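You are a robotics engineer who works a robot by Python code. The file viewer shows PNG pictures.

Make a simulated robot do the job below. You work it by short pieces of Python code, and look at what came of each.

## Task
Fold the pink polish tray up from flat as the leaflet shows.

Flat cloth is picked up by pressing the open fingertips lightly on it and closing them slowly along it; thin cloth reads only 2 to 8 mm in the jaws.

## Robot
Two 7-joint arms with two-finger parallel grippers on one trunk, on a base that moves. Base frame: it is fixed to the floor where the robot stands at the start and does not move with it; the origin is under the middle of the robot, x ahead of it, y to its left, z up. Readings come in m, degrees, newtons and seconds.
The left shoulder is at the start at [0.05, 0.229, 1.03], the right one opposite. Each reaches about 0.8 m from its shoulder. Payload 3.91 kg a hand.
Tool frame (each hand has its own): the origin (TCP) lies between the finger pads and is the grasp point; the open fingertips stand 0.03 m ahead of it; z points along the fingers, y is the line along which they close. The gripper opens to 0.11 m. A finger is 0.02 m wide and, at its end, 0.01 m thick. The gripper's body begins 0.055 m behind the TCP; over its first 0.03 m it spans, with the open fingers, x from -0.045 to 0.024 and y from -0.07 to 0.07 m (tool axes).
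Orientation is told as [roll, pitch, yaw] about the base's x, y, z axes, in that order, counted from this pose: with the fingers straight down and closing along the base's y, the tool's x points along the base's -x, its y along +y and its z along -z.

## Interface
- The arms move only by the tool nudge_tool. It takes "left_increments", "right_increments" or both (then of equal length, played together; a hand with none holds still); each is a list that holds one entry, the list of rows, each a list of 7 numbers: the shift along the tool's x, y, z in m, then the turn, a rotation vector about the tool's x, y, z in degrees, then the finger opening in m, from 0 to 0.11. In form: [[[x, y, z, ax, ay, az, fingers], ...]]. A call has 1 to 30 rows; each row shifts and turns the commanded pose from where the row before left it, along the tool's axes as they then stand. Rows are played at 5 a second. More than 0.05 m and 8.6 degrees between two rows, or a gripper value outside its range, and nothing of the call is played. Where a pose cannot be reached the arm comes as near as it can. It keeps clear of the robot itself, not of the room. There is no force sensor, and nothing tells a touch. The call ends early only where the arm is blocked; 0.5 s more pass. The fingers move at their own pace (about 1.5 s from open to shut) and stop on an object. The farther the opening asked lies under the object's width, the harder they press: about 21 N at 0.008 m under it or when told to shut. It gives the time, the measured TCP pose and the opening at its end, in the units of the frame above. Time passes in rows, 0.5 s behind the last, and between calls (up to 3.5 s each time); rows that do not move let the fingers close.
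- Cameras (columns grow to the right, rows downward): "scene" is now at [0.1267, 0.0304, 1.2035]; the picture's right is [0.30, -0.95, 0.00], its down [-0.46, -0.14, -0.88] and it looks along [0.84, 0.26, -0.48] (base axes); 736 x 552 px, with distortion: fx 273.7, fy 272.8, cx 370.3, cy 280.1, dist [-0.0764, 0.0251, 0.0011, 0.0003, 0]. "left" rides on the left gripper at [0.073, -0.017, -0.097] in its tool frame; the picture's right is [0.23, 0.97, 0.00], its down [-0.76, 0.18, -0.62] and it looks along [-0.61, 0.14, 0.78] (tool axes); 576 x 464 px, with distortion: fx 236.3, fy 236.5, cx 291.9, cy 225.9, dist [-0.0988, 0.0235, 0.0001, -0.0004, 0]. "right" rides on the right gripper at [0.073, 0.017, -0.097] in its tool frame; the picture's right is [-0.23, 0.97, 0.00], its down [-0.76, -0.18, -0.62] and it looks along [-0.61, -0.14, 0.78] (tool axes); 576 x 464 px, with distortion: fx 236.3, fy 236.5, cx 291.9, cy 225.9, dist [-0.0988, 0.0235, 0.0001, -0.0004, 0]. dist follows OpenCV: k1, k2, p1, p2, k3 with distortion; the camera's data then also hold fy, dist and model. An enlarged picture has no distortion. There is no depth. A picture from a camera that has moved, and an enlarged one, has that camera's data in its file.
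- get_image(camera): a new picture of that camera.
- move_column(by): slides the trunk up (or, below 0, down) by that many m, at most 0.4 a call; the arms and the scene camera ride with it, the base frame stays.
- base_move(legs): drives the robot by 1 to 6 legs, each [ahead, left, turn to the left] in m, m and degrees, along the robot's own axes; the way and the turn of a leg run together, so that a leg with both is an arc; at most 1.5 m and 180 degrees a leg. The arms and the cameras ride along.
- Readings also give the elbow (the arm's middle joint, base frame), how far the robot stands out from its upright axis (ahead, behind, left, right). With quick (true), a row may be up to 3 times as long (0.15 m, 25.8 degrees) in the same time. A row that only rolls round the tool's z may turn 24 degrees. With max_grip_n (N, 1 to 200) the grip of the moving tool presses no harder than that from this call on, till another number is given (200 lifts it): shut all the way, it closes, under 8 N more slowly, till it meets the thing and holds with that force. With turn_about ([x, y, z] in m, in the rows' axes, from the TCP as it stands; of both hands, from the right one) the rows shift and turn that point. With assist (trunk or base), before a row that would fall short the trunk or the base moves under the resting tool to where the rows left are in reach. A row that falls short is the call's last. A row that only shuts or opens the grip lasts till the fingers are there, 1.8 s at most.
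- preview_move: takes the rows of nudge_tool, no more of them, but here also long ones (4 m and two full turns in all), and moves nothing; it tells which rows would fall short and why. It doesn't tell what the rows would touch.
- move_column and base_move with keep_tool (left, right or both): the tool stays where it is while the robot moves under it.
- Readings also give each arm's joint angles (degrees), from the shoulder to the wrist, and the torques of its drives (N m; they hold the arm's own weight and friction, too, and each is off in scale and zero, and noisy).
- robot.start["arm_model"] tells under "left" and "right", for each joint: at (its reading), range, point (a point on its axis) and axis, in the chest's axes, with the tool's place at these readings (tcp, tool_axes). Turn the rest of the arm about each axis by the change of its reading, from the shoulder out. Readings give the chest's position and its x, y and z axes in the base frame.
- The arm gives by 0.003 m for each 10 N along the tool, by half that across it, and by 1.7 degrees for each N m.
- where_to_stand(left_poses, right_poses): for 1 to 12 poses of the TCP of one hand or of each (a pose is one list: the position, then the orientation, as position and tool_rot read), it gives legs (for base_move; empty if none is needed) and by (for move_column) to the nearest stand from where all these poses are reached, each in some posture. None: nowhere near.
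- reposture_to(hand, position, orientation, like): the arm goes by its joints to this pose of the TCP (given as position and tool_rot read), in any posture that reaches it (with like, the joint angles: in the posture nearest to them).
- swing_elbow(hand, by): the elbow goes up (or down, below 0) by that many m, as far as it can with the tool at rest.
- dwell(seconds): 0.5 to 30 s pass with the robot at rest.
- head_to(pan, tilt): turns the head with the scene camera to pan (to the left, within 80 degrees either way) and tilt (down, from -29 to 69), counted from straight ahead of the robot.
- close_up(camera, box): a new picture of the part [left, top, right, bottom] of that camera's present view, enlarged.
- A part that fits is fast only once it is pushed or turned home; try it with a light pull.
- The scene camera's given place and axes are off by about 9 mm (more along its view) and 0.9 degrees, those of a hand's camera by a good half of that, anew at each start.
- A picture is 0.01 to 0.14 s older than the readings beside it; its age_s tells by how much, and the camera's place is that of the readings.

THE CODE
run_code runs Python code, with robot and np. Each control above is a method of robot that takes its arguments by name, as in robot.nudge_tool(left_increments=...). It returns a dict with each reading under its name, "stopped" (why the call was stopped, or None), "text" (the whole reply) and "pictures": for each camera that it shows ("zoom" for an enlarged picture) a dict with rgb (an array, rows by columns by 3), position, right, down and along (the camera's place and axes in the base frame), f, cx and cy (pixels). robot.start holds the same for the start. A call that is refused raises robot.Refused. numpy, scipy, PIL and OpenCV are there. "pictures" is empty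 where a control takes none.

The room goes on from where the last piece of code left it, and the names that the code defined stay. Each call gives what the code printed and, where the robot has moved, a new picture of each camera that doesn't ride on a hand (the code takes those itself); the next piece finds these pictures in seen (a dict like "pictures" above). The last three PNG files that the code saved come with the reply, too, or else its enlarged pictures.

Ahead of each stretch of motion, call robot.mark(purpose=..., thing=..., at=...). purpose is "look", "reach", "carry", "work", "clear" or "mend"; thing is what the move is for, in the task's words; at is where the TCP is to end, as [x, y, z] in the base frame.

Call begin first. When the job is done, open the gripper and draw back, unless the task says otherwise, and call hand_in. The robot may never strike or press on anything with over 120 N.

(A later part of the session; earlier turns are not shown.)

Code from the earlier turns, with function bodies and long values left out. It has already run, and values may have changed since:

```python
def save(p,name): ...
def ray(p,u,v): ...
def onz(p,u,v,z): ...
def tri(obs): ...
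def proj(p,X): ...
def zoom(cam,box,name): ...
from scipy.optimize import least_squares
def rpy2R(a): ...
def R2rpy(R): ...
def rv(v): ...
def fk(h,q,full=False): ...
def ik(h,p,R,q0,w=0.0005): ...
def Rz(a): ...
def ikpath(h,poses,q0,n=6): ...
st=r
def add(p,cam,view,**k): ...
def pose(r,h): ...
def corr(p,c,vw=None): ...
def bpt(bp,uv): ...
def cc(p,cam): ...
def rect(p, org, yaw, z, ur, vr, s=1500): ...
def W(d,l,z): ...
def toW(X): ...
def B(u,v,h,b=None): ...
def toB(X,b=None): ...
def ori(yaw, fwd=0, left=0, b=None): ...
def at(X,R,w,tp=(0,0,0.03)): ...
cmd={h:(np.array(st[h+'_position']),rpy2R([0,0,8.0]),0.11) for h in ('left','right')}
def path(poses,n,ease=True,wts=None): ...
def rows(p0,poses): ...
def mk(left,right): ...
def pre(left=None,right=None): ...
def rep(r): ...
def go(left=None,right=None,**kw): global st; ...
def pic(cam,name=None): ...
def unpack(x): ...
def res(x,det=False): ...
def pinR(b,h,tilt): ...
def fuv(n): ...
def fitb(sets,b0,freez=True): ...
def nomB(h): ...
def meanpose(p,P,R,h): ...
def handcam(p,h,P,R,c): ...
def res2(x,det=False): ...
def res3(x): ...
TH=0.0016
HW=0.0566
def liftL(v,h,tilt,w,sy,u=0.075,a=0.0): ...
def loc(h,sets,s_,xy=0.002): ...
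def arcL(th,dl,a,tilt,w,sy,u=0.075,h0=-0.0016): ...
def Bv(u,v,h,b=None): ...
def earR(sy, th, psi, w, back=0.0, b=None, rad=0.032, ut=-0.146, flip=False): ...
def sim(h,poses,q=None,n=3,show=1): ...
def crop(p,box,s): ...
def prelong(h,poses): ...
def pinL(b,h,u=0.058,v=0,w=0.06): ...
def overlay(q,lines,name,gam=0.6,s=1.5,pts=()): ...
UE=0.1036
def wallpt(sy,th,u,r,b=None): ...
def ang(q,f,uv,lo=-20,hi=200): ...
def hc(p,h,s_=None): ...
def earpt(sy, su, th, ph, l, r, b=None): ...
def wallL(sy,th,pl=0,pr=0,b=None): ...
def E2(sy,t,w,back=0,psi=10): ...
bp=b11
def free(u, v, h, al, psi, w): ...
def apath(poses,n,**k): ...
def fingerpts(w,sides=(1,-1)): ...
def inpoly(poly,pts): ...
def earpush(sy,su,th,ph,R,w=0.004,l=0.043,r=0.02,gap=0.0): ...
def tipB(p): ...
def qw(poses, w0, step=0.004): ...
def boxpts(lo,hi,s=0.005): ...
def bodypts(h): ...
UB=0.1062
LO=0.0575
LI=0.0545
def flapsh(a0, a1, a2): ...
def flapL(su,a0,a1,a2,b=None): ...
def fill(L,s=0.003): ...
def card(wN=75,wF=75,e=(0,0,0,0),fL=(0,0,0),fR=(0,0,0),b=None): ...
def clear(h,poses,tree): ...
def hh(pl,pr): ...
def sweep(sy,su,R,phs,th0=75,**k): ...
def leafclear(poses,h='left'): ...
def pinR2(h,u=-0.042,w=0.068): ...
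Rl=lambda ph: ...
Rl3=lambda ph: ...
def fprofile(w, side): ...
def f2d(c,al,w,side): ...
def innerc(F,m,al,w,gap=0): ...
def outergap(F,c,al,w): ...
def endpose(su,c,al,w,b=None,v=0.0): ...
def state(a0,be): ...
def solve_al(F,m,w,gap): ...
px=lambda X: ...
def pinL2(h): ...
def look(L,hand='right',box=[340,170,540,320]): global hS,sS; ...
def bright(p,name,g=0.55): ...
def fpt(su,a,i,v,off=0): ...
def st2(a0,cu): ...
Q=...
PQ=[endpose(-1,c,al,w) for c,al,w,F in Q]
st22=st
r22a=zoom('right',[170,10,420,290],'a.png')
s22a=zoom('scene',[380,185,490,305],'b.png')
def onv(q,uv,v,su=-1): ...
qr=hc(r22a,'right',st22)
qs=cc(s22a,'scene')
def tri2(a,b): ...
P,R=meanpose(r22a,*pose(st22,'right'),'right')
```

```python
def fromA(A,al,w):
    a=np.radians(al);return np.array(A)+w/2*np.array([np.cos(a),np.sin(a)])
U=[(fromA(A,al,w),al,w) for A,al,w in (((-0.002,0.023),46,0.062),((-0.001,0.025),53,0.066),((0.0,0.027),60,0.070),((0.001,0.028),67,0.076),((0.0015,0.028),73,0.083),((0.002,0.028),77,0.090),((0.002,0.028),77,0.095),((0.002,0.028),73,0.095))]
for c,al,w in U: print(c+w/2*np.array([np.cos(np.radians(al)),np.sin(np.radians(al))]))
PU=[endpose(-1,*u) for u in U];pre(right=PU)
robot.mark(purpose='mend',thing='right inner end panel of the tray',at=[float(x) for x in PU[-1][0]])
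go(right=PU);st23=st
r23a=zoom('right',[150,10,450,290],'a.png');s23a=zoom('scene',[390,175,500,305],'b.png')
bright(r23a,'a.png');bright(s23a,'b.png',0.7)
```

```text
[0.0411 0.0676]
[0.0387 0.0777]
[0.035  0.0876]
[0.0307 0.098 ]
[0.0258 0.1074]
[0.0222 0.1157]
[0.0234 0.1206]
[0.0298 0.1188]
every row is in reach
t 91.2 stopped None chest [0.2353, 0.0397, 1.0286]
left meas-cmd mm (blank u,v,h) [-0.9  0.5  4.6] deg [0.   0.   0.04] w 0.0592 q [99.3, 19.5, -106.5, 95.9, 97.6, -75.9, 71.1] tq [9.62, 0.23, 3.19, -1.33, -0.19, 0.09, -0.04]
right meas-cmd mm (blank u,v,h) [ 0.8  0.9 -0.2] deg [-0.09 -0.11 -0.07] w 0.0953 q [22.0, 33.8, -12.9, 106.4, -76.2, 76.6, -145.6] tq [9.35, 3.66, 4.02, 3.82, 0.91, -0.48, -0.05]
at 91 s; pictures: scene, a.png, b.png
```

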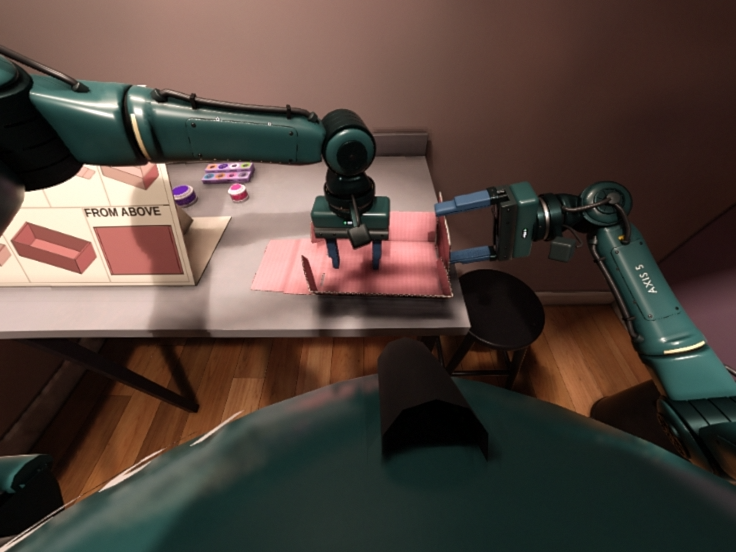

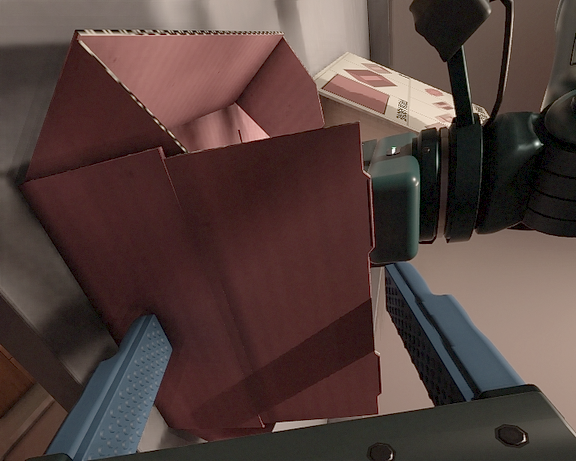

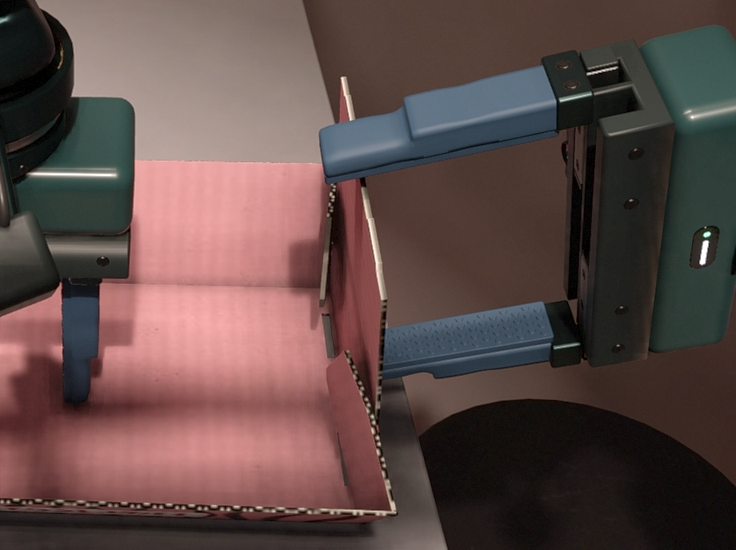

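```python
qr=hc(r23a,'right',st23);qs=cc(s23a,'scene')
print('tipN',tri2((359,123),(384,302)));print('tipF',tri2((378,414),(344,77)));print('otopN',tri2((162,147),(381,421)));print('wallN',tri2((76,32),(395,514)))
for nm,uv,v in (('base',(23,183),-.0668),('otop',(162,147),-.0668),('tipN',(359,123),-.0608),('otopF',(262,426),.0668),('tipF',(378,414),.0608)): print(nm,onv(qr,uv,v))
print('near wall',ang(qr,lambda a:wallpt(-1,a,-UE,HW),(76,32)),ang(qs,lambda a:wallpt(-1,a,-UE,HW),(395,514)))
print('near ear',ang(qs,lambda a:earpt(-1,-1,60,a,.0617,.0393),(347,351)))
P,R=meanpose(r23a,*pose(st23,'right'),'right');print('inner pad edge',toB(P+R@[0,.0476,.03])+[UB,0,0],'outer',toB(P+R@[0,-.0476,.03])+[UB,0,0]);print((toB(P)-toB(cmd['right'][0]))*1000)
look(wallL(1,62,70,100)+wallL(-1,60,70,100)+flapL(-1,96,2,2))
```

```text
tipN (np.float64(0.016311264809658707), np.float64(0.1148161984173055), np.float64(-0.06049429261086876), [0.0005, 0.0005])
tipF (np.float64(0.015891803844233096), np.float64(0.11503791399462682), np.float64(0.0621148796523558), [0.0004, 0.0004])
otopN (np.float64(0.005702790127470728), np.float64(0.05856365212852799), np.float64(-0.06529570090519835), [0.0017, 0.0017])
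wallN (np.float64(0.002558031600029931), np.float64(0.046863819681407404), np.float64(-0.09554059939699074), [0.0004, 0.0004])
base [-0.0044  0.0063]
otop [0.0027 0.0593]
tipN [0.0112 0.1158]
otopF [0.0057 0.0557]
tipF [0.0145 0.1155]
near wall (58.25, 2.7) (58.75, 0.9)
near ear (102.25, 0.8)
inner pad edge [0.0298 0.0008 0.1188] outer [0.002  0.0009 0.0277]
[ 0.0008  0.8088 -0.1573]
at 91 s; pictures: a.png, b.png
```

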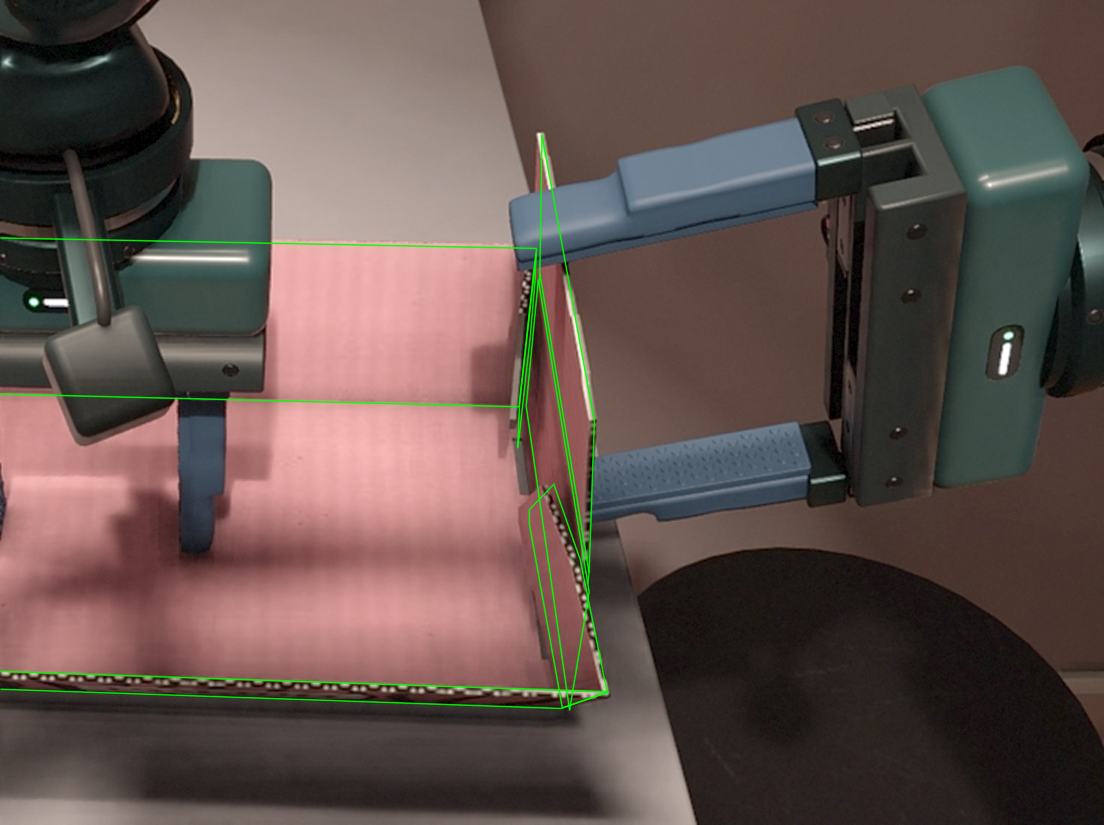

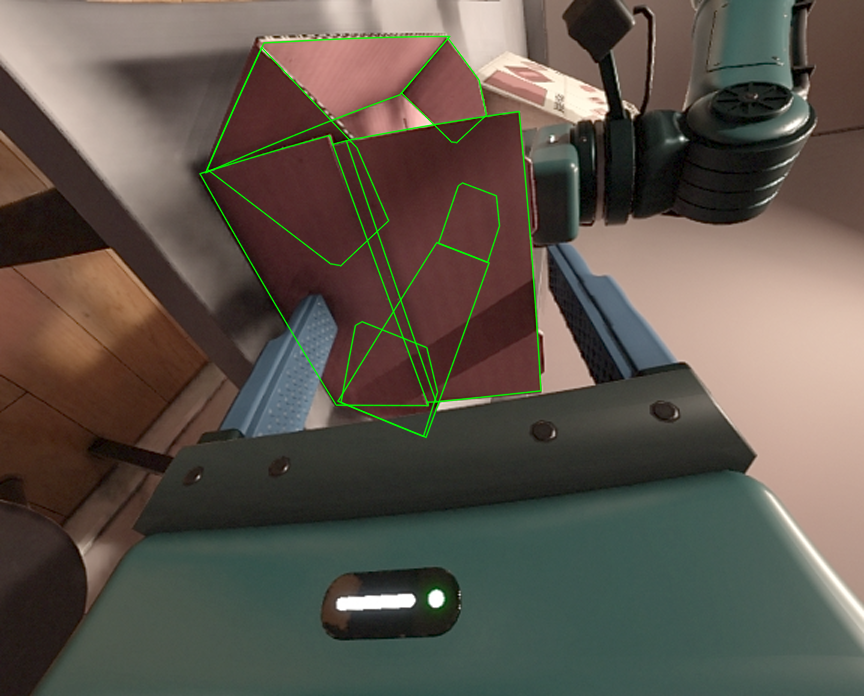

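```python
c0=cmd['right']
Pr_=[(c0[0]+Bv(-0.021*s,0,0),c0[1],c0[2]) for s in (0.2,0.6,0.9,1.0)]
def earhold(th,ph,l=0.051,dh=0.0):
    r=0.0525-(l-0.0371)*0.5366;X=toB(earpt(1,1,th,ph,l,r));return X
for th in (60,65,70,75,80,85,90,92): print(th,earhold(th,70),toB(earpt(1,1,th,70,.0617,.0393)))
hovE=at(B(0.121,0,0.074),ori(-90,0,0),0.06)
Pl_=[cmd['left']]*3+apath([cmd['left'],at(B(0.047,0,0.04),ori(-8,0,0),0.06),at(B(0.07,0,0.084),ori(-45,0,0),0.06),at(B(0.108,0,0.086),ori(-80,0,0),0.06),hovE],13,wts=[3,5,4.5,2])
print(clear('left',Pl_,card(65,65,(70,70,70,70),fR=(64,2,2))));print(leafclear(Pl_));pre(Pl_,Pr_)
```

```text
60 [0.121  0.0473 0.0622] [0.1247 0.0357 0.0622]
65 [0.121  0.0419 0.0603] [0.1247 0.0304 0.0593]
70 [0.121  0.0367 0.0579] [0.1247 0.0253 0.056 ]
75 [0.121  0.0317 0.0551] [0.1247 0.0205 0.0522]
80 [0.121  0.0269 0.0519] [0.1247 0.016  0.048 ]
85 [0.121  0.0225 0.0482] [0.1247 0.012  0.0434]
90 [0.121  0.0184 0.0442] [0.1247 0.0083 0.0385]
92 [0.121  0.0168 0.0425] [0.1247 0.007  0.0365]
[(0, 26), (0, 26), (0, 26), (4, 33), (14, 42), (26, 53), (37, 63), (39, 73), (38, 84), (36, 95), (35, 103), (34, 107), (31, 108), (28, 109), (27, 109), (26, 109), (26, 109), (23, 106), (18, 102), (14, 98)]
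[(105, 217), (105, 217), (105, 217), (107, 218), (110, 218), (113, 217), (116, 216), (118, 213), (121, 209), (123, 204), (124, 200), (124, 196), (123, 193), (122, 177), (120, 159), (119, 144), (117, 132), (115, 124), (113, 117), (111, 113)]
every row is in reach
at 91 s; pictures: scene
```

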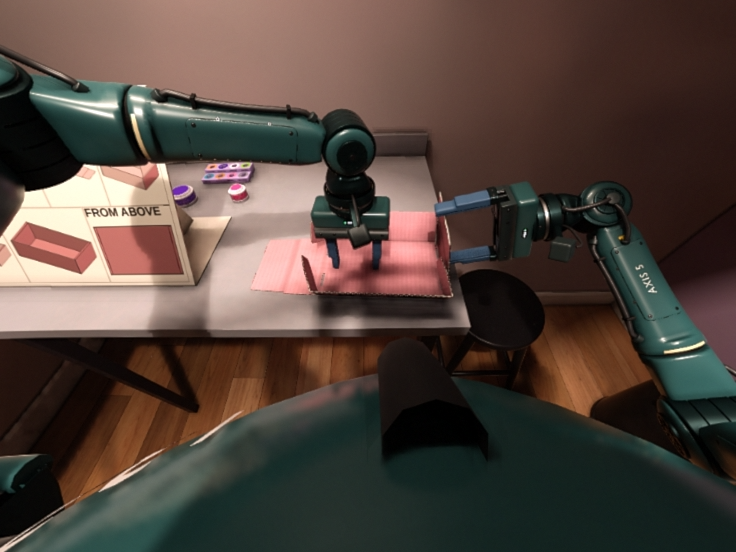

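```python
Pl_=[cmd['left']]+Pl_
robot.mark(purpose='mend',thing='left ears of the tray: hold both long walls upright',at=[float(x) for x in hovE[0]])
go(Pl_,Pr_);st24=st
s24=zoom('scene',[250,170,560,330],'a.png');l24=pic('left');r24=pic('right')
L=wallL(1,68,70,70)+wallL(-1,68,70,70)+flapL(-1,62,2,2)+flapL(1,0,0,0)
overlay(cc(s24,'scene'),L,'a.png');overlay(hc(l24,'left'),L,'b.png',gam=0.9);overlay(hc(r24,'right'),L,'c.png')
```

```text
t 95.8 stopped None chest [0.2348, 0.0404, 1.0285]
left meas-cmd mm (blank u,v,h) [ 0.7  0.1 -1.9] deg [-0.31  0.07  0.03] w 0.0592 q [102.1, 33.8, -97.0, 101.9, 99.9, -87.4, -25.9] tq [12.56, 0.41, 5.8, -1.27, -0.09, -0.16, -0.01]
right meas-cmd mm (blank u,v,h) [1.1 2.7 0.4] deg [ 0.01 -0.1   0.04] w 0.0953 q [20.9, 35.0, -10.2, 105.5, -74.2, 78.8, -147.2] tq [10.0, 4.5, 4.48, 3.33, 0.85, -0.44, -0.03]
at 96 s; pictures: scene, a.png, b.png, c.png
```

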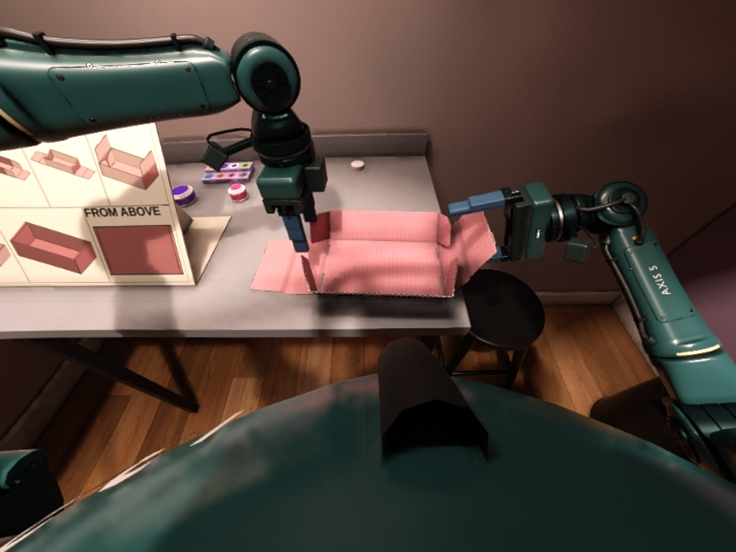

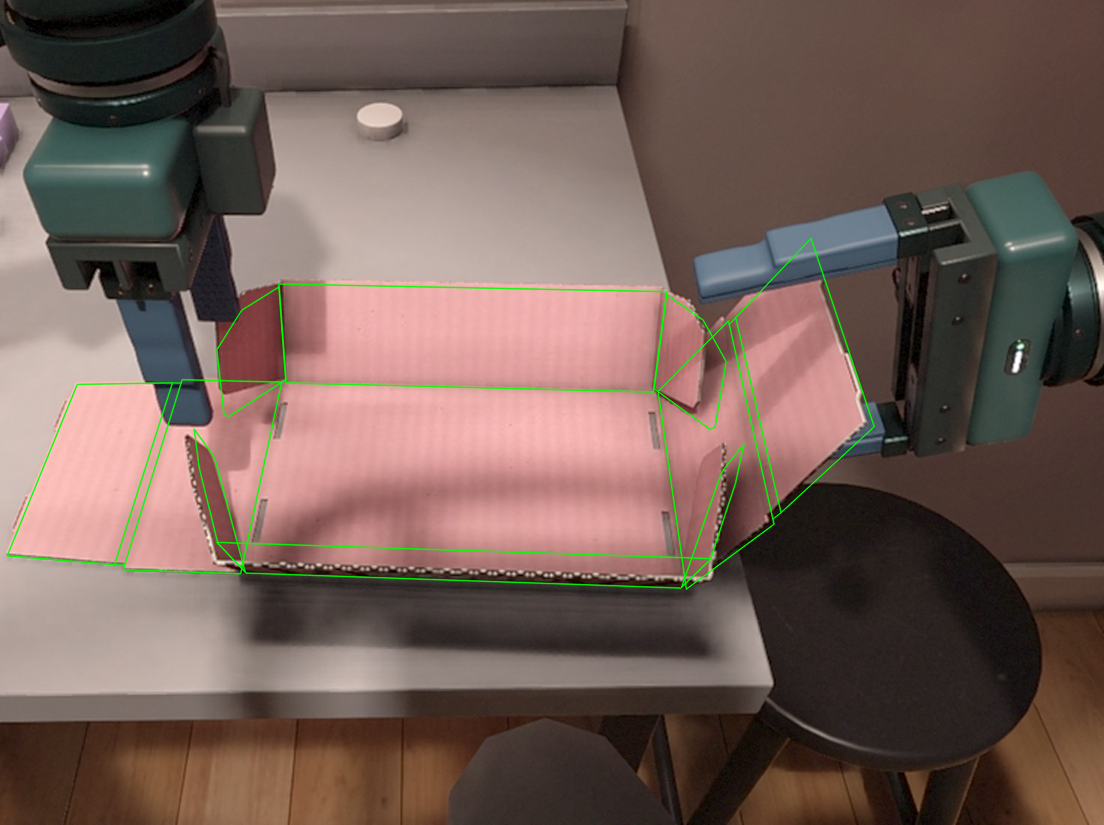

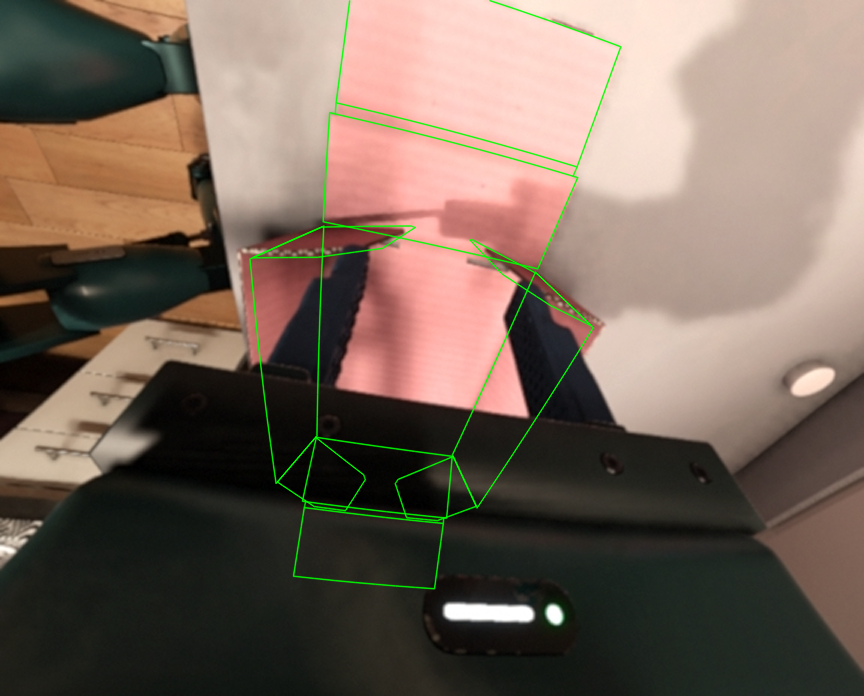

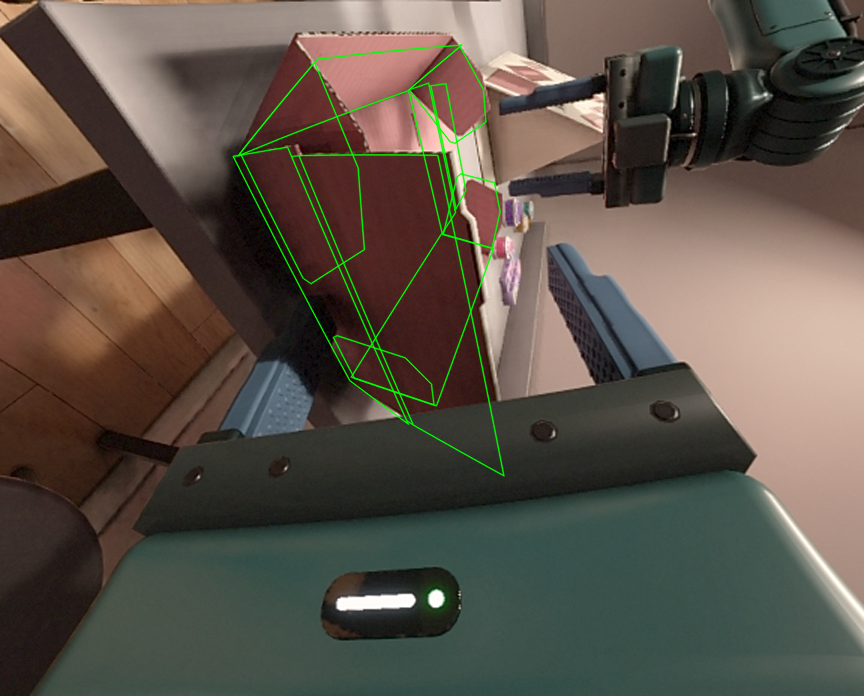

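```python
s24a=zoom('scene',[270,195,350,305],'a.png');l24a=zoom('left',[145,120,415,260],'b.png');r24a=zoom('right',[280,10,370,180],'c.png')
bright(s24a,'a.png',0.7);bright(l24a,'b.png',0.7);bright(r24a,'c.png',0.6)
```

```text
at 96 s; pictures: a.png, b.png, c.png
```

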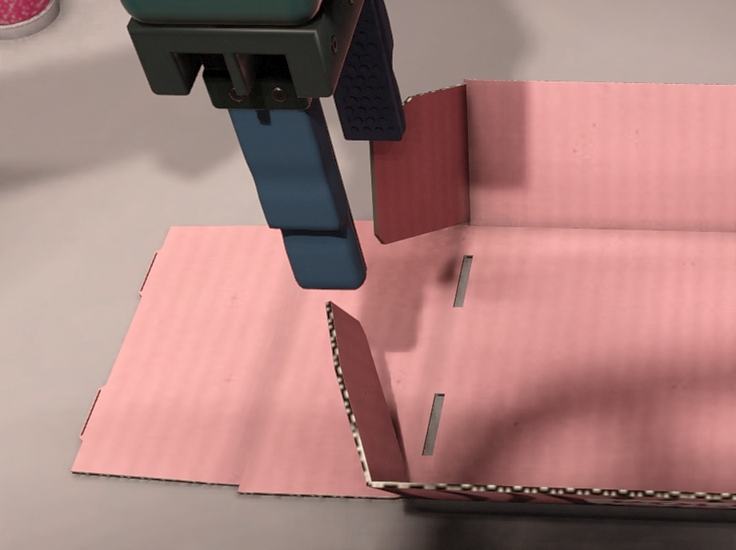

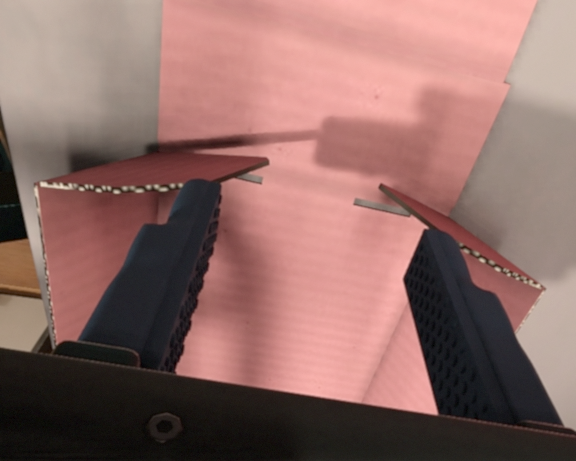

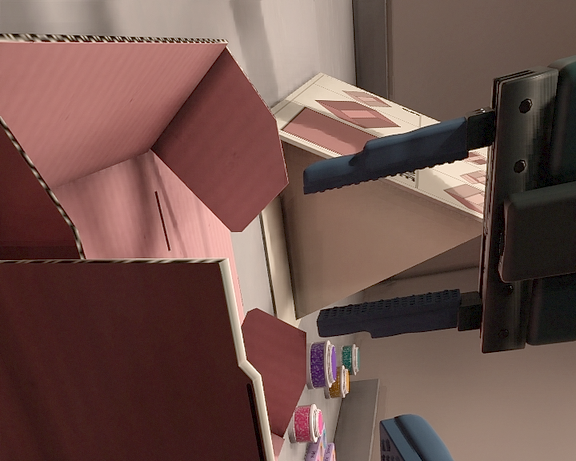

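```python
qs=cc(s24a,'scene');ql=hc(l24a,'left',st24);qr=hc(r24a,'right',st24)
def fitear(sy,su,obs,x0=(60,70)):
    f=lambda x:np.concatenate([proj(q,earpt(sy,su,x[0],x[1],l,r))[0]-uv for q,(l,r),uv in obs])
    s=least_squares(f,x0);print('wall,ear',s.x.round(1),s.fun.round(1));return s.x
eN=fitear(-1,1,[(qs,(0,HW),(369,485)),(qs,(.0617,.0393),(328,303)),(ql,(0,HW),(37,183)),(ql,(.0617,.005),(267,161)),(qr,(0,HW),(227,42)),(qr,(.0617,.0393),(289,185)),(qr,(.0617,.005),(242,231))])
eF=fitear(1,1,[(qs,(0,HW),(466,81)),(qs,(.0617,.005),(376,236)),(ql,(0,HW),(544,287)),(ql,(.0617,.005),(381,186)),(qr,(.0617,.0393),(306,332)),(qr,(.0617,.005),(255,308))])
b=fitb([(s24a,'scene',dict(inNL=(72,470),inFL=(171,227),sbNL=(428,455),saNL=(440,394),saFL=(458,306),sbFL=(468,256)))],bp,False);print(toB(b[:3]),b[3]-bp[3])
X,e=tri([(qr,304,192),(qs,366,282)]);print(toB(X),e)
P,R=meanpose(l24a,*pose(st24,'left'),'left');print((toB(P)-toB(cmd['left'][0]))*1000)
for sy in (-1,1): print(proj(qr,P+R@[-.01,sy*.0307,.03]),proj(qs,[P+R@[sx*.01,sy*.0307,.03] for sx in (1,-1)]))
```

```text
wall,ear [59.  70.1] [-0.6 -1.5  1.  -0.6 -5.3  2.2  1.6 -0.7  1.  -0.9 -1.6 -2.7 -3.   0.8]
wall,ear [55.7 68.8] [-0.5 -1.   0.1  0.1  2.7  0.7 -2.2 -1.5  0.6  1.5  0.6 -0.9]
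blank W [0.1249 0.1304 0.7816] yaw -3.2 rms 0.56
[0.0001 0.0004 0.    ] 0.0370421806380703
[ 0.1117 -0.0337  0.0716] [0.0017, 0.0017]
[-0.174  -0.2821 -1.6679]
[[303.1864 196.2135]] [[307.1816 267.1896]
 [370.418  268.6311]]
[[315.3323 322.2844]] [[346.8835 139.1611]
 [404.9359 140.1984]]
at 96 s; pictures: none, as the robot has not moved
```

```python
cmd['left']=(cmd['left'][0]+Bv(0,0,-0.0012),cmd['left'][1],cmd['left'][2])
def holdh(th,w,ph=70):
    E=np.array([toB(earpt(1,1,th,ph,l,0.0525-(l-0.0371)*0.5366)) for l in np.linspace(.0371,.0617,60)]);y=E[:,1]-w/2
    m=(y>=0)&(y<=0.011);return (E[m,2]-np.clip(y[m]-0.0085,0,1)*2.4).max()
TH_=[57,60,63,66,69,72,75,78,81,84,87,89]
Wd=[2*(earhold(t,70)[1]-0.008) for t in TH_];Hd=[holdh(t,w) for t,w in zip(TH_,Wd)]
print(np.round(Wd,4),np.round(Hd,4))
def holdL(h,w,v=0.0): return at(B(0.121,v,h),ori(-90,0,0),w)
Pl_=[holdL(0.072,0.074,0.001),holdL(0.069,0.084,0.0015),holdL(0.066,0.084,0.0015),holdL(Hd[0],0.084,0.0015)]
for i in range(1,len(TH_)): Pl_.append(holdL(Hd[i],round(Wd[i-1],4) if i>1 else 0.084,0.0015*max(0,1-i/4)))
Pl_.append(holdL(Hd[-1],round(Wd[-1],4)))
print([round(p[2],4) for p in Pl_])
robot.mark(purpose='work',thing='left ears of the tray: hold both long walls upright',at=[float(x) for x in Pl_[-1][0]])
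go(left=Pl_);st25=st
s25=zoom('scene',[250,170,560,330],'a.png');l25=zoom('left',[145,100,445,280],'b.png');r25=pic('right')
L=wallL(1,89,70,85)+wallL(-1,89,70,85)+flapL(-1,62,2,2)+flapL(1,0,0,0)
overlay(cc(s25,'scene'),L,'a.png');overlay(hc(l25,'left'),L[:6],'b.png',gam=0.7);overlay(hc(r25,'right'),L[:6],'c.png')
```

```text
[0.0853 0.0786 0.0721 0.0657 0.0594 0.0533 0.0473 0.0416 0.036  0.0307 0.0256 0.0223] [0.0635 0.0622 0.0611 0.0599 0.0584 0.0569 0.0551 0.0533 0.0512 0.0491 0.0469 0.0453]
[0.074, 0.084, 0.084, 0.084, 0.084, np.float64(0.0786), np.float64(0.0721), np.float64(0.0657), np.float64(0.0594), np.float64(0.0533), np.float64(0.0473), np.float64(0.0416), np.float64(0.036), np.float64(0.0307), np.float64(0.0256), np.float64(0.0223)]
t 99.7 stopped None chest [0.2356, 0.0397, 1.0316]
left meas-cmd mm (blank u,v,h) [-0.2  0.2  1.6] deg [-0.01  0.1   0.14] w 0.0212 q [99.6, 33.4, -99.1, 102.2, 97.1, -84.8, -25.3] tq [10.36, -0.08, 4.66, -0.81, 0.29, -0.08, -0.09]
right meas-cmd mm (blank u,v,h) [ 0.9  2.7 -0. ] deg [ 0.01 -0.1   0.04] w 0.0953 q [20.6, 34.9, -10.3, 105.2, -74.3, 78.7, -147.7] tq [10.16, 4.24, 4.21, 3.46, 0.86, -0.41, -0.03]
at 100 s; pictures: scene, a.png, b.png, c.png
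```

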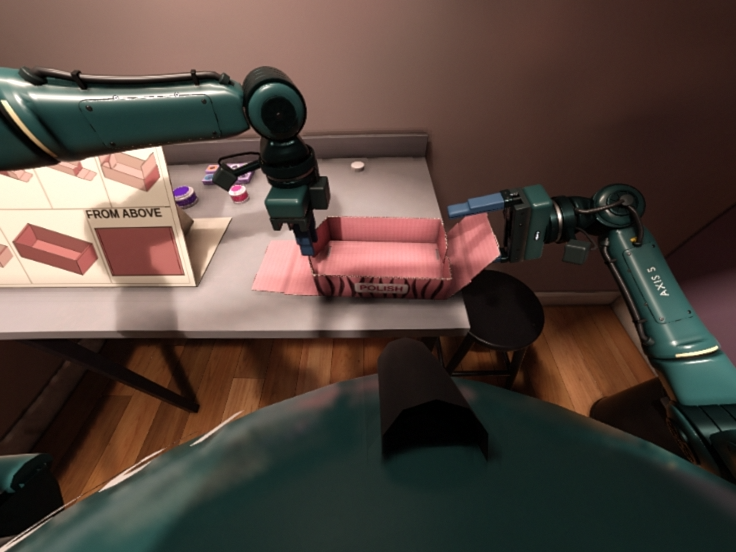

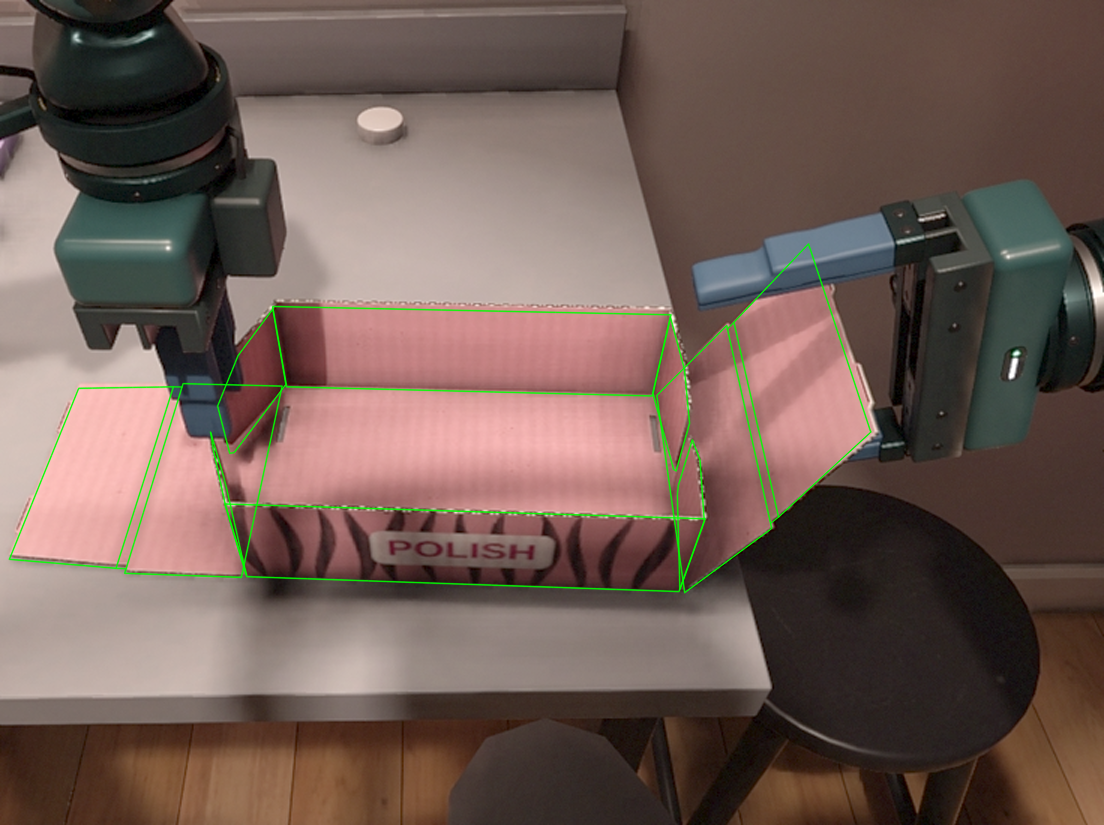

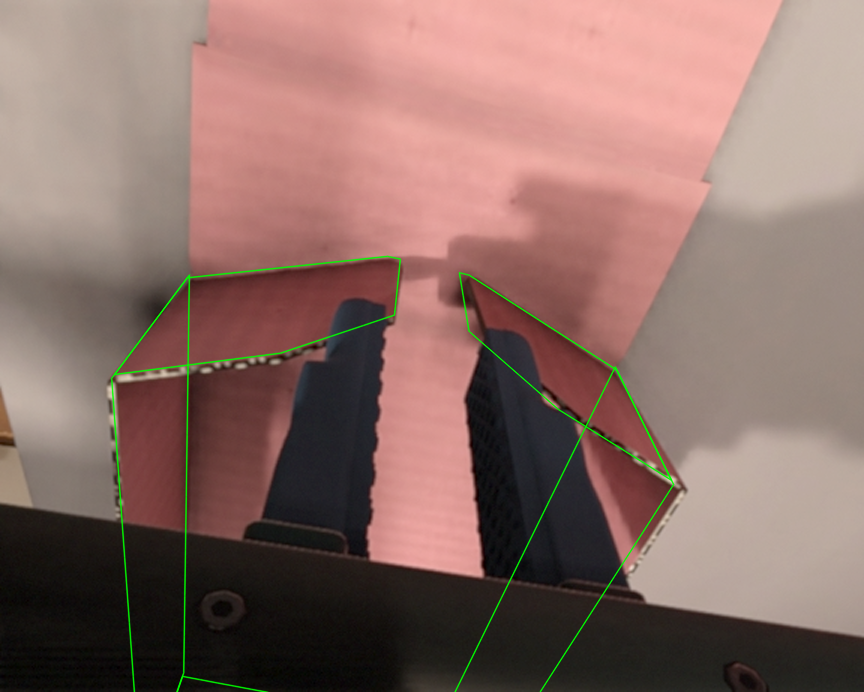

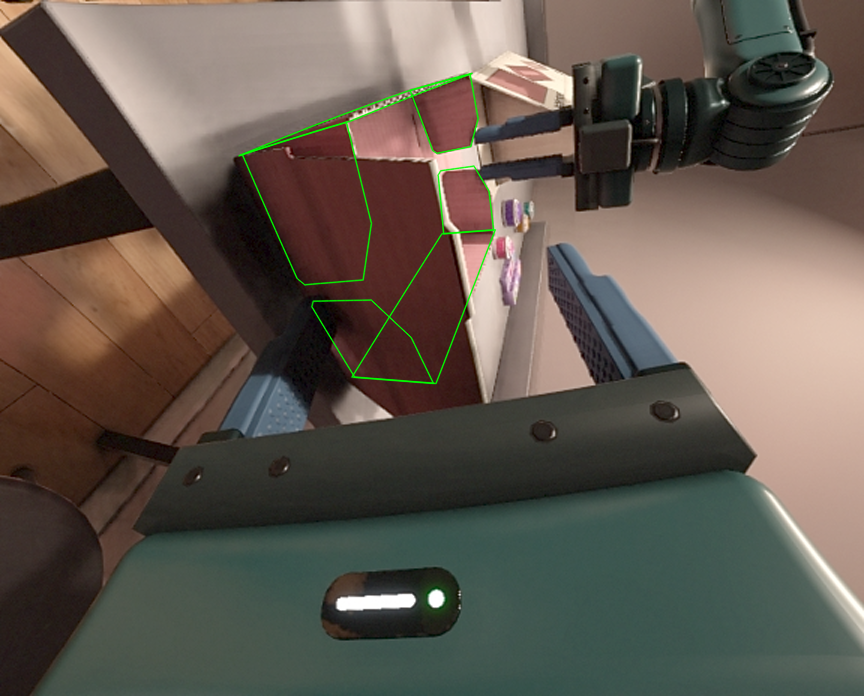

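```python
def vice(a0,c,w,d,itf,gap=0.0,rho=None):
    # c: inner panel's angle from the vertical; returns tip centre, tilt, opening
    cu=c+90-a0;F=flapsh(a0,cu/2,cu/2);e=(F[1]-F[0])/LO;n=np.array([e[1],-e[0]]);ei=(F[3]-F[2])/LI;E=F[3]
    Af=lambda r:F[0]+e*r-n*(TH/2+gap)
    if rho is None:
        g=np.linspace(0.003,0.04,400);rho=g[np.argmin([abs(np.linalg.norm(E-Af(r))-np.hypot(w+itf,d)) for r in g])]
    A=Af(rho);D_=E-A
    if w is None: w=np.sqrt(D_@D_-d*d)-itf
    al=np.degrees(np.arctan2(D_[1],D_[0])-np.arctan2(d,w+itf))
    return fromA(A,al,w),al,w,F,rho
V1=[vice(88,c,0.086,0.007,it) for c,it in ((2,0.001),(7,0.002),(14,0.002),(23,0.002),(33,0.002),(44,0.002))]
for v in V1: print(v[0],round(v[1],1),v[2],round(v[4],4),v[3][3])
up=[(fromA(A,al,w),al,w) for A,al,w in (((-0.016,0.028),75,0.095),((-0.009,0.0285),78,0.095),((-0.004,0.0285),81,0.095),((-0.0019,0.0285),83,0.095))]
PU=[endpose(-1,*u) for u in up]
PV=[endpose(-1,*v[:3]) for v in V1]
Pl_=[holdL(Hd[-1]-0.0007,0.0223),holdL(Hd[-1]-0.0014,0.0223)]
pre(Pl_,PU+PV)
robot.mark(purpose='work',thing='right end wall of the tray',at=[float(x) for x in PU[-1][0]])
go(Pl_,PU);st26=st
look(wallL(1,89,70,89)+wallL(-1,89,70,89)+flapL(-1,88,2,2),box=[270,170,560,320])
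```

```text
[0.0025 0.0716] 84.3 0.086 0.0297 [-0.0001  0.1161]
[0.0048 0.0702] 81.1 0.086 0.0286 [0.0049 0.1158]
[0.0081 0.0691] 76.7 0.086 0.0281 [0.0117 0.1145]
[0.0122 0.0669] 71.1 0.086 0.0271 [0.0202 0.1117]
[0.0164 0.0634] 65.1 0.086 0.0253 [0.029  0.1072]
[0.0205 0.0583] 59.1 0.086 0.0223 [0.0376 0.1005]
every row is in reach
t 100.9 stopped None chest [0.2353, 0.0398, 1.0317]
left meas-cmd mm (blank u,v,h) [0.7 0.7 2.7] deg [-0.01  0.1   0.14] w 0.0211 q [99.5, 33.4, -99.1, 102.1, 97.0, -84.8, -25.4] tq [10.62, -1.25, 4.88, -0.8, 0.26, 0.3, 0.03]
right meas-cmd mm (blank u,v,h) [ 1.1  0.4 -0.7] deg [ 0.01 -0.1  -0.06] w 0.0951 q [16.7, 30.4, -7.6, 102.5, -69.2, 77.2, -154.2] tq [9.97, 3.86, 3.53, 4.33, 0.97, -0.31, 0.03]
at 101 s; pictures: scene, a.png, b.png
```

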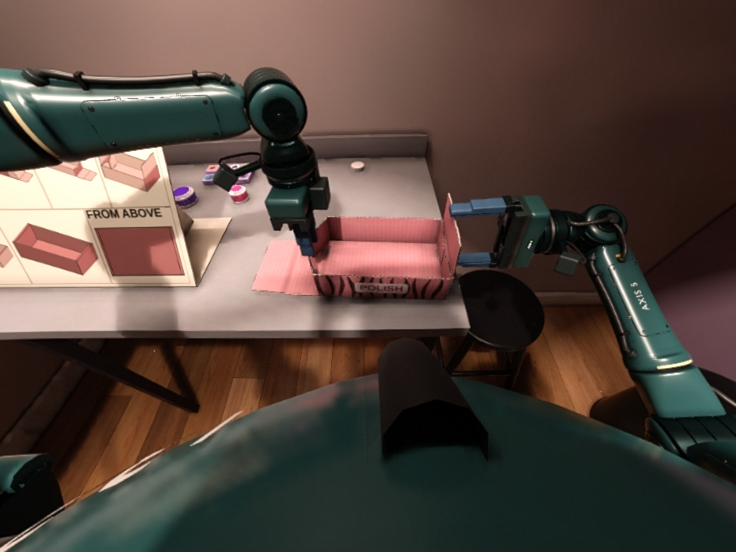

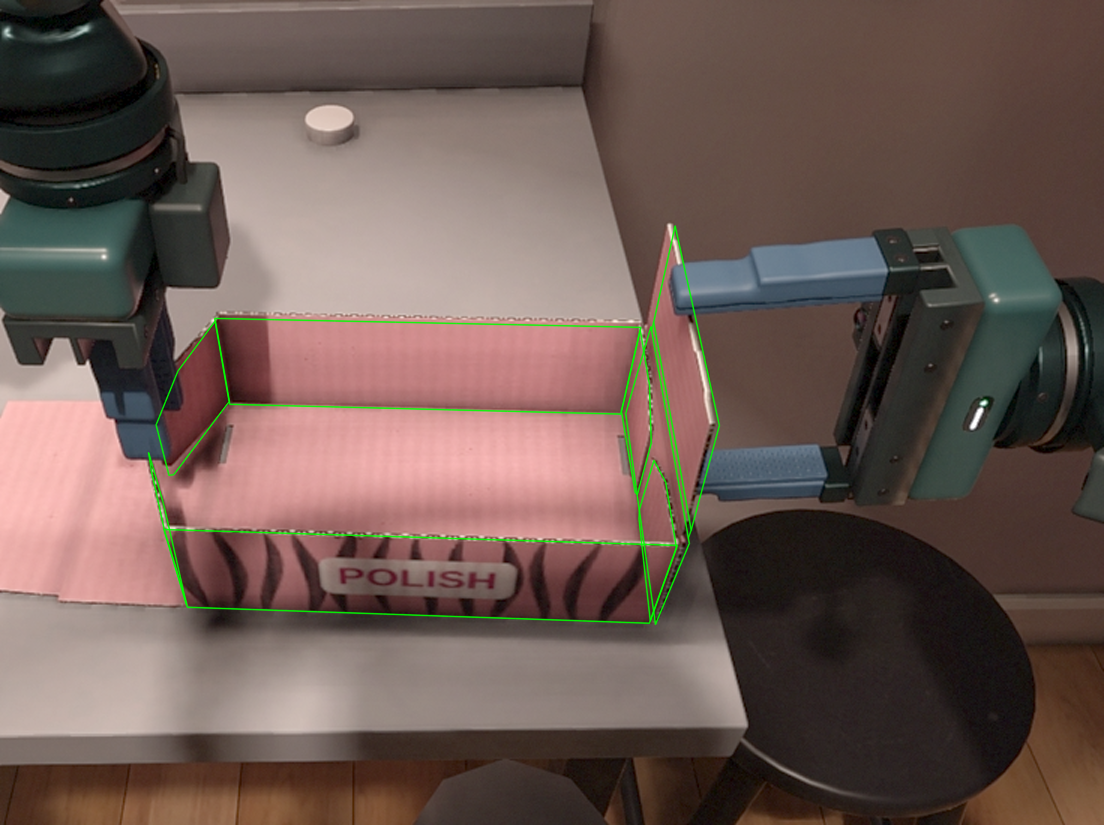

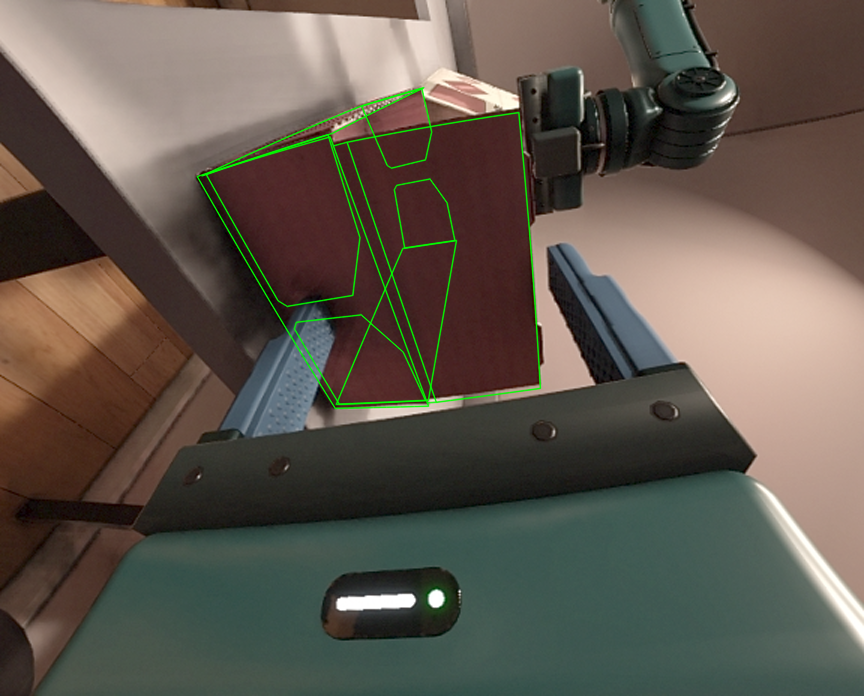

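```python
V1=[vice(88,c,0.086,0.0075,it) for c,it in ((3.5,0.0),(5,0.0018),(10,0.002),(17,0.002),(25,0.002),(34,0.002),(44,0.002))]
PV=[endpose(-1,*v[:3]) for v in V1]
robot.mark(purpose='work',thing='right inner end panel of the tray',at=[float(x) for x in PV[-1][0]])
go(right=PV);st27=st
look(wallL(1,89,70,89)+wallL(-1,89,70,89)+flapL(-1,88,23,23),box=[370,170,540,320])
r27a=zoom('right',[280,120,440,280],'c.png');bright(r27a,'c.png',0.5)
```

```text
t 102.8 stopped None chest [0.2349, 0.0402, 1.033]
left meas-cmd mm (blank u,v,h) [0.3 0.7 2.9] deg [-0.01  0.1   0.14] w 0.0212 q [99.5, 33.3, -99.1, 102.0, 97.0, -84.8, -25.4] tq [10.65, -0.35, 4.51, -0.72, 0.21, 0.15, -0.05]
right meas-cmd mm (blank u,v,h) [0.2 0.3 1.6] deg [-0.04 -0.1  -0.17] w 0.0876 q [29.3, 36.4, -20.3, 109.0, -85.9, 80.2, -136.3] tq [7.48, 3.61, 2.39, 2.53, 0.03, -0.04, -0.18]
at 103 s; pictures: scene, a.png, b.png, c.png
```

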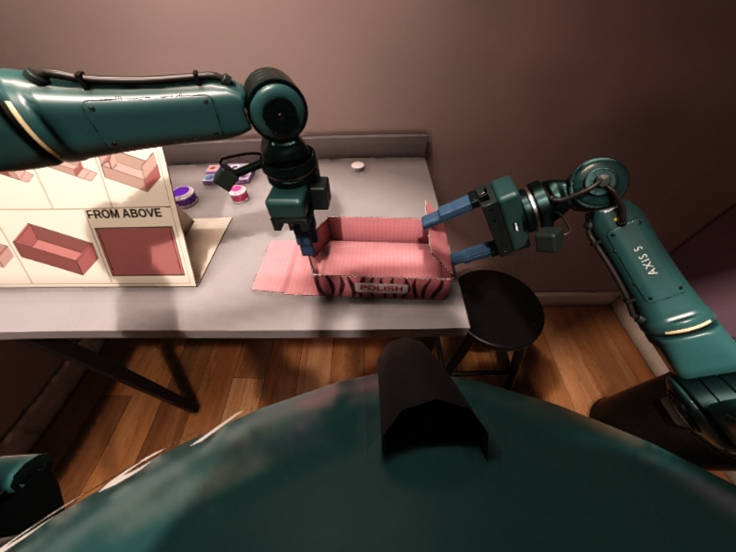

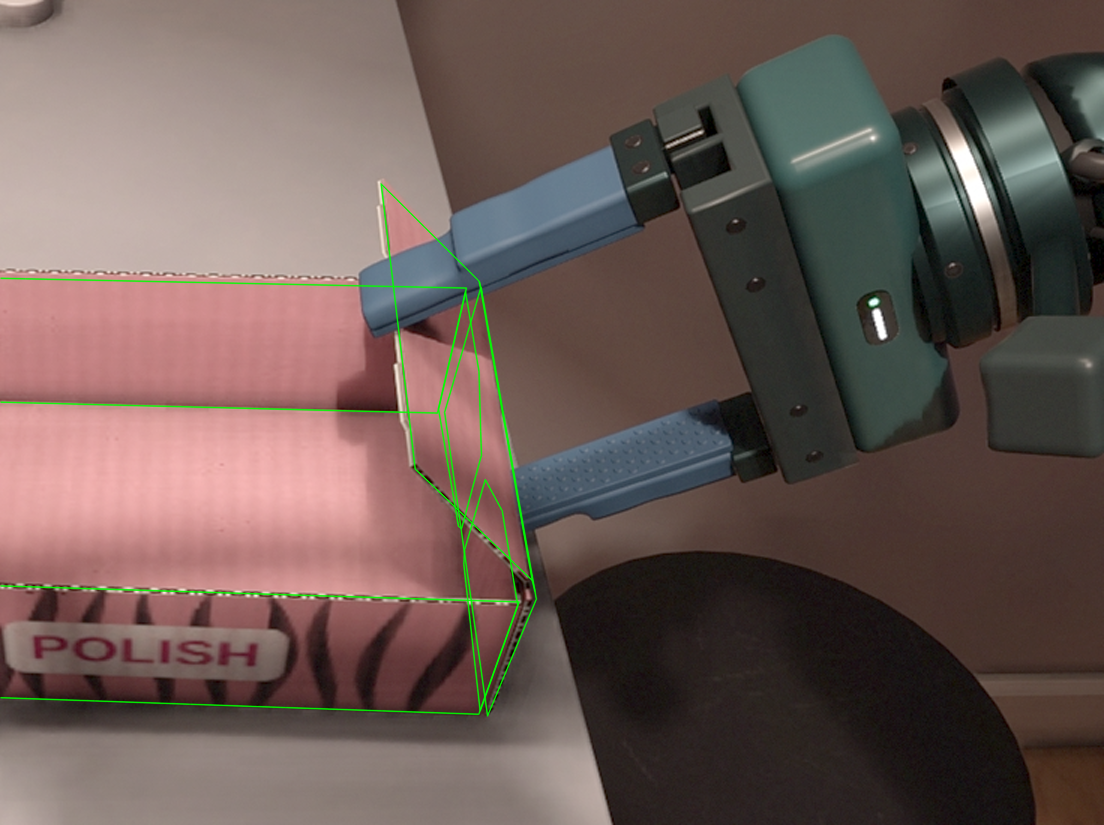

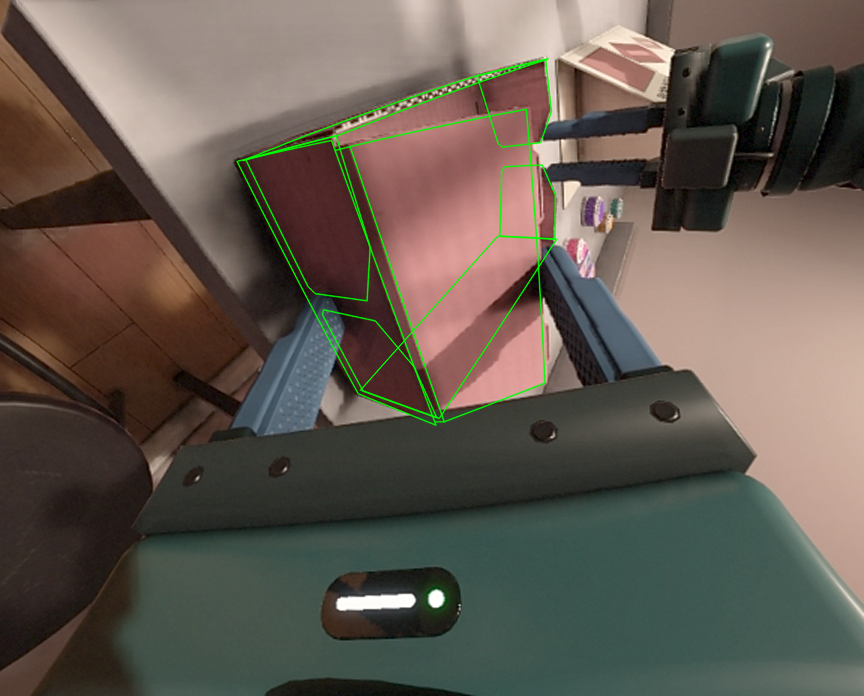

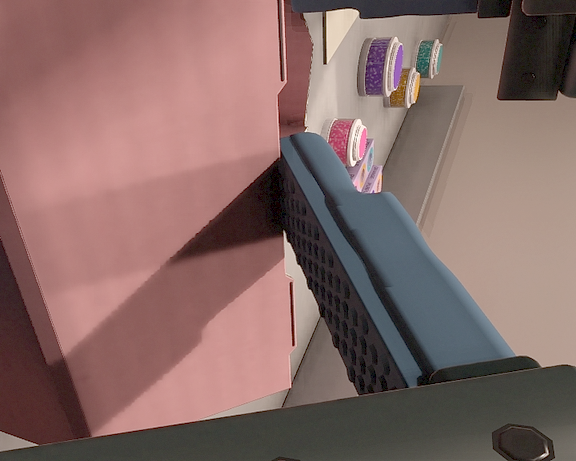

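```python
V2=[vice(88.5,c,w,0.007,it) for c,w,it in ((53,.086,.0015),(63,.086,.0012),(73,.082,.001),(83,.078,.001),(93,.073,.001),(103,.067,.001),(113,.061,.001))]
for v in V2: print(v[0],round(v[1],1),v[2],'rho',round(v[4],4),v[3][3],'low',f2d(*v[:3],-1)[:,1].min().round(4))
PV=[endpose(-1,*v[:3]) for v in V2];pre(right=PV)
go(right=PV);st28=st
look(wallL(1,89,70,89)+wallL(-1,89,70,89)+flapL(-1,88.5,57,57),box=[370,170,540,320])
l28=zoom('left',[200,160,400,280],'c.png');bright(l28,'c.png',0.7)
```

```text
[0.0238 0.0538] 54.2 0.086 rho 0.0198 [0.0442 0.094 ] low 0.0121
[0.0265 0.0474] 49.9 0.086 rho 0.0153 [0.0496 0.0857] low 0.008
[0.0282 0.0424] 44.1 0.082 rho 0.0147 [0.0535 0.0767] low 0.0079
[0.0292 0.0365] 39.0 0.078 rho 0.0127 [0.0559 0.0671] low 0.0066
[0.0292 0.0306] 33.8 0.073 rho 0.0112 [0.0565 0.0573] low 0.0056
[0.0284 0.025 ] 28.3 0.067 rho 0.01 [0.0555 0.0476] low 0.0051
[0.0269 0.019 ] 24.0 0.061 rho 0.0074 [0.0528 0.0382] low 0.0031
every row is in reach
t 104.7 stopped None chest [0.2349, 0.04, 1.029]
left meas-cmd mm (blank u,v,h) [-0.4  0.3  3.3] deg [0.   0.   0.14] w 0.0211 q [99.8, 33.3, -98.9, 102.0, 97.3, -85.1, -25.4] tq [9.81, -0.28, 4.32, -0.64, 0.13, 0.25, -0.03]
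right meas-cmd mm (blank u,v,h) [1.2 0.2 1.1] deg [-0.14 -0.01  0.14] w 0.0599 q [48.9, 31.6, -42.0, 108.9, -106.4, 98.8, -118.0] tq [11.45, 1.81, 4.99, 2.6, 0.38, -0.41, -0.06]
at 105 s; pictures: scene, a.png, b.png, c.png
```

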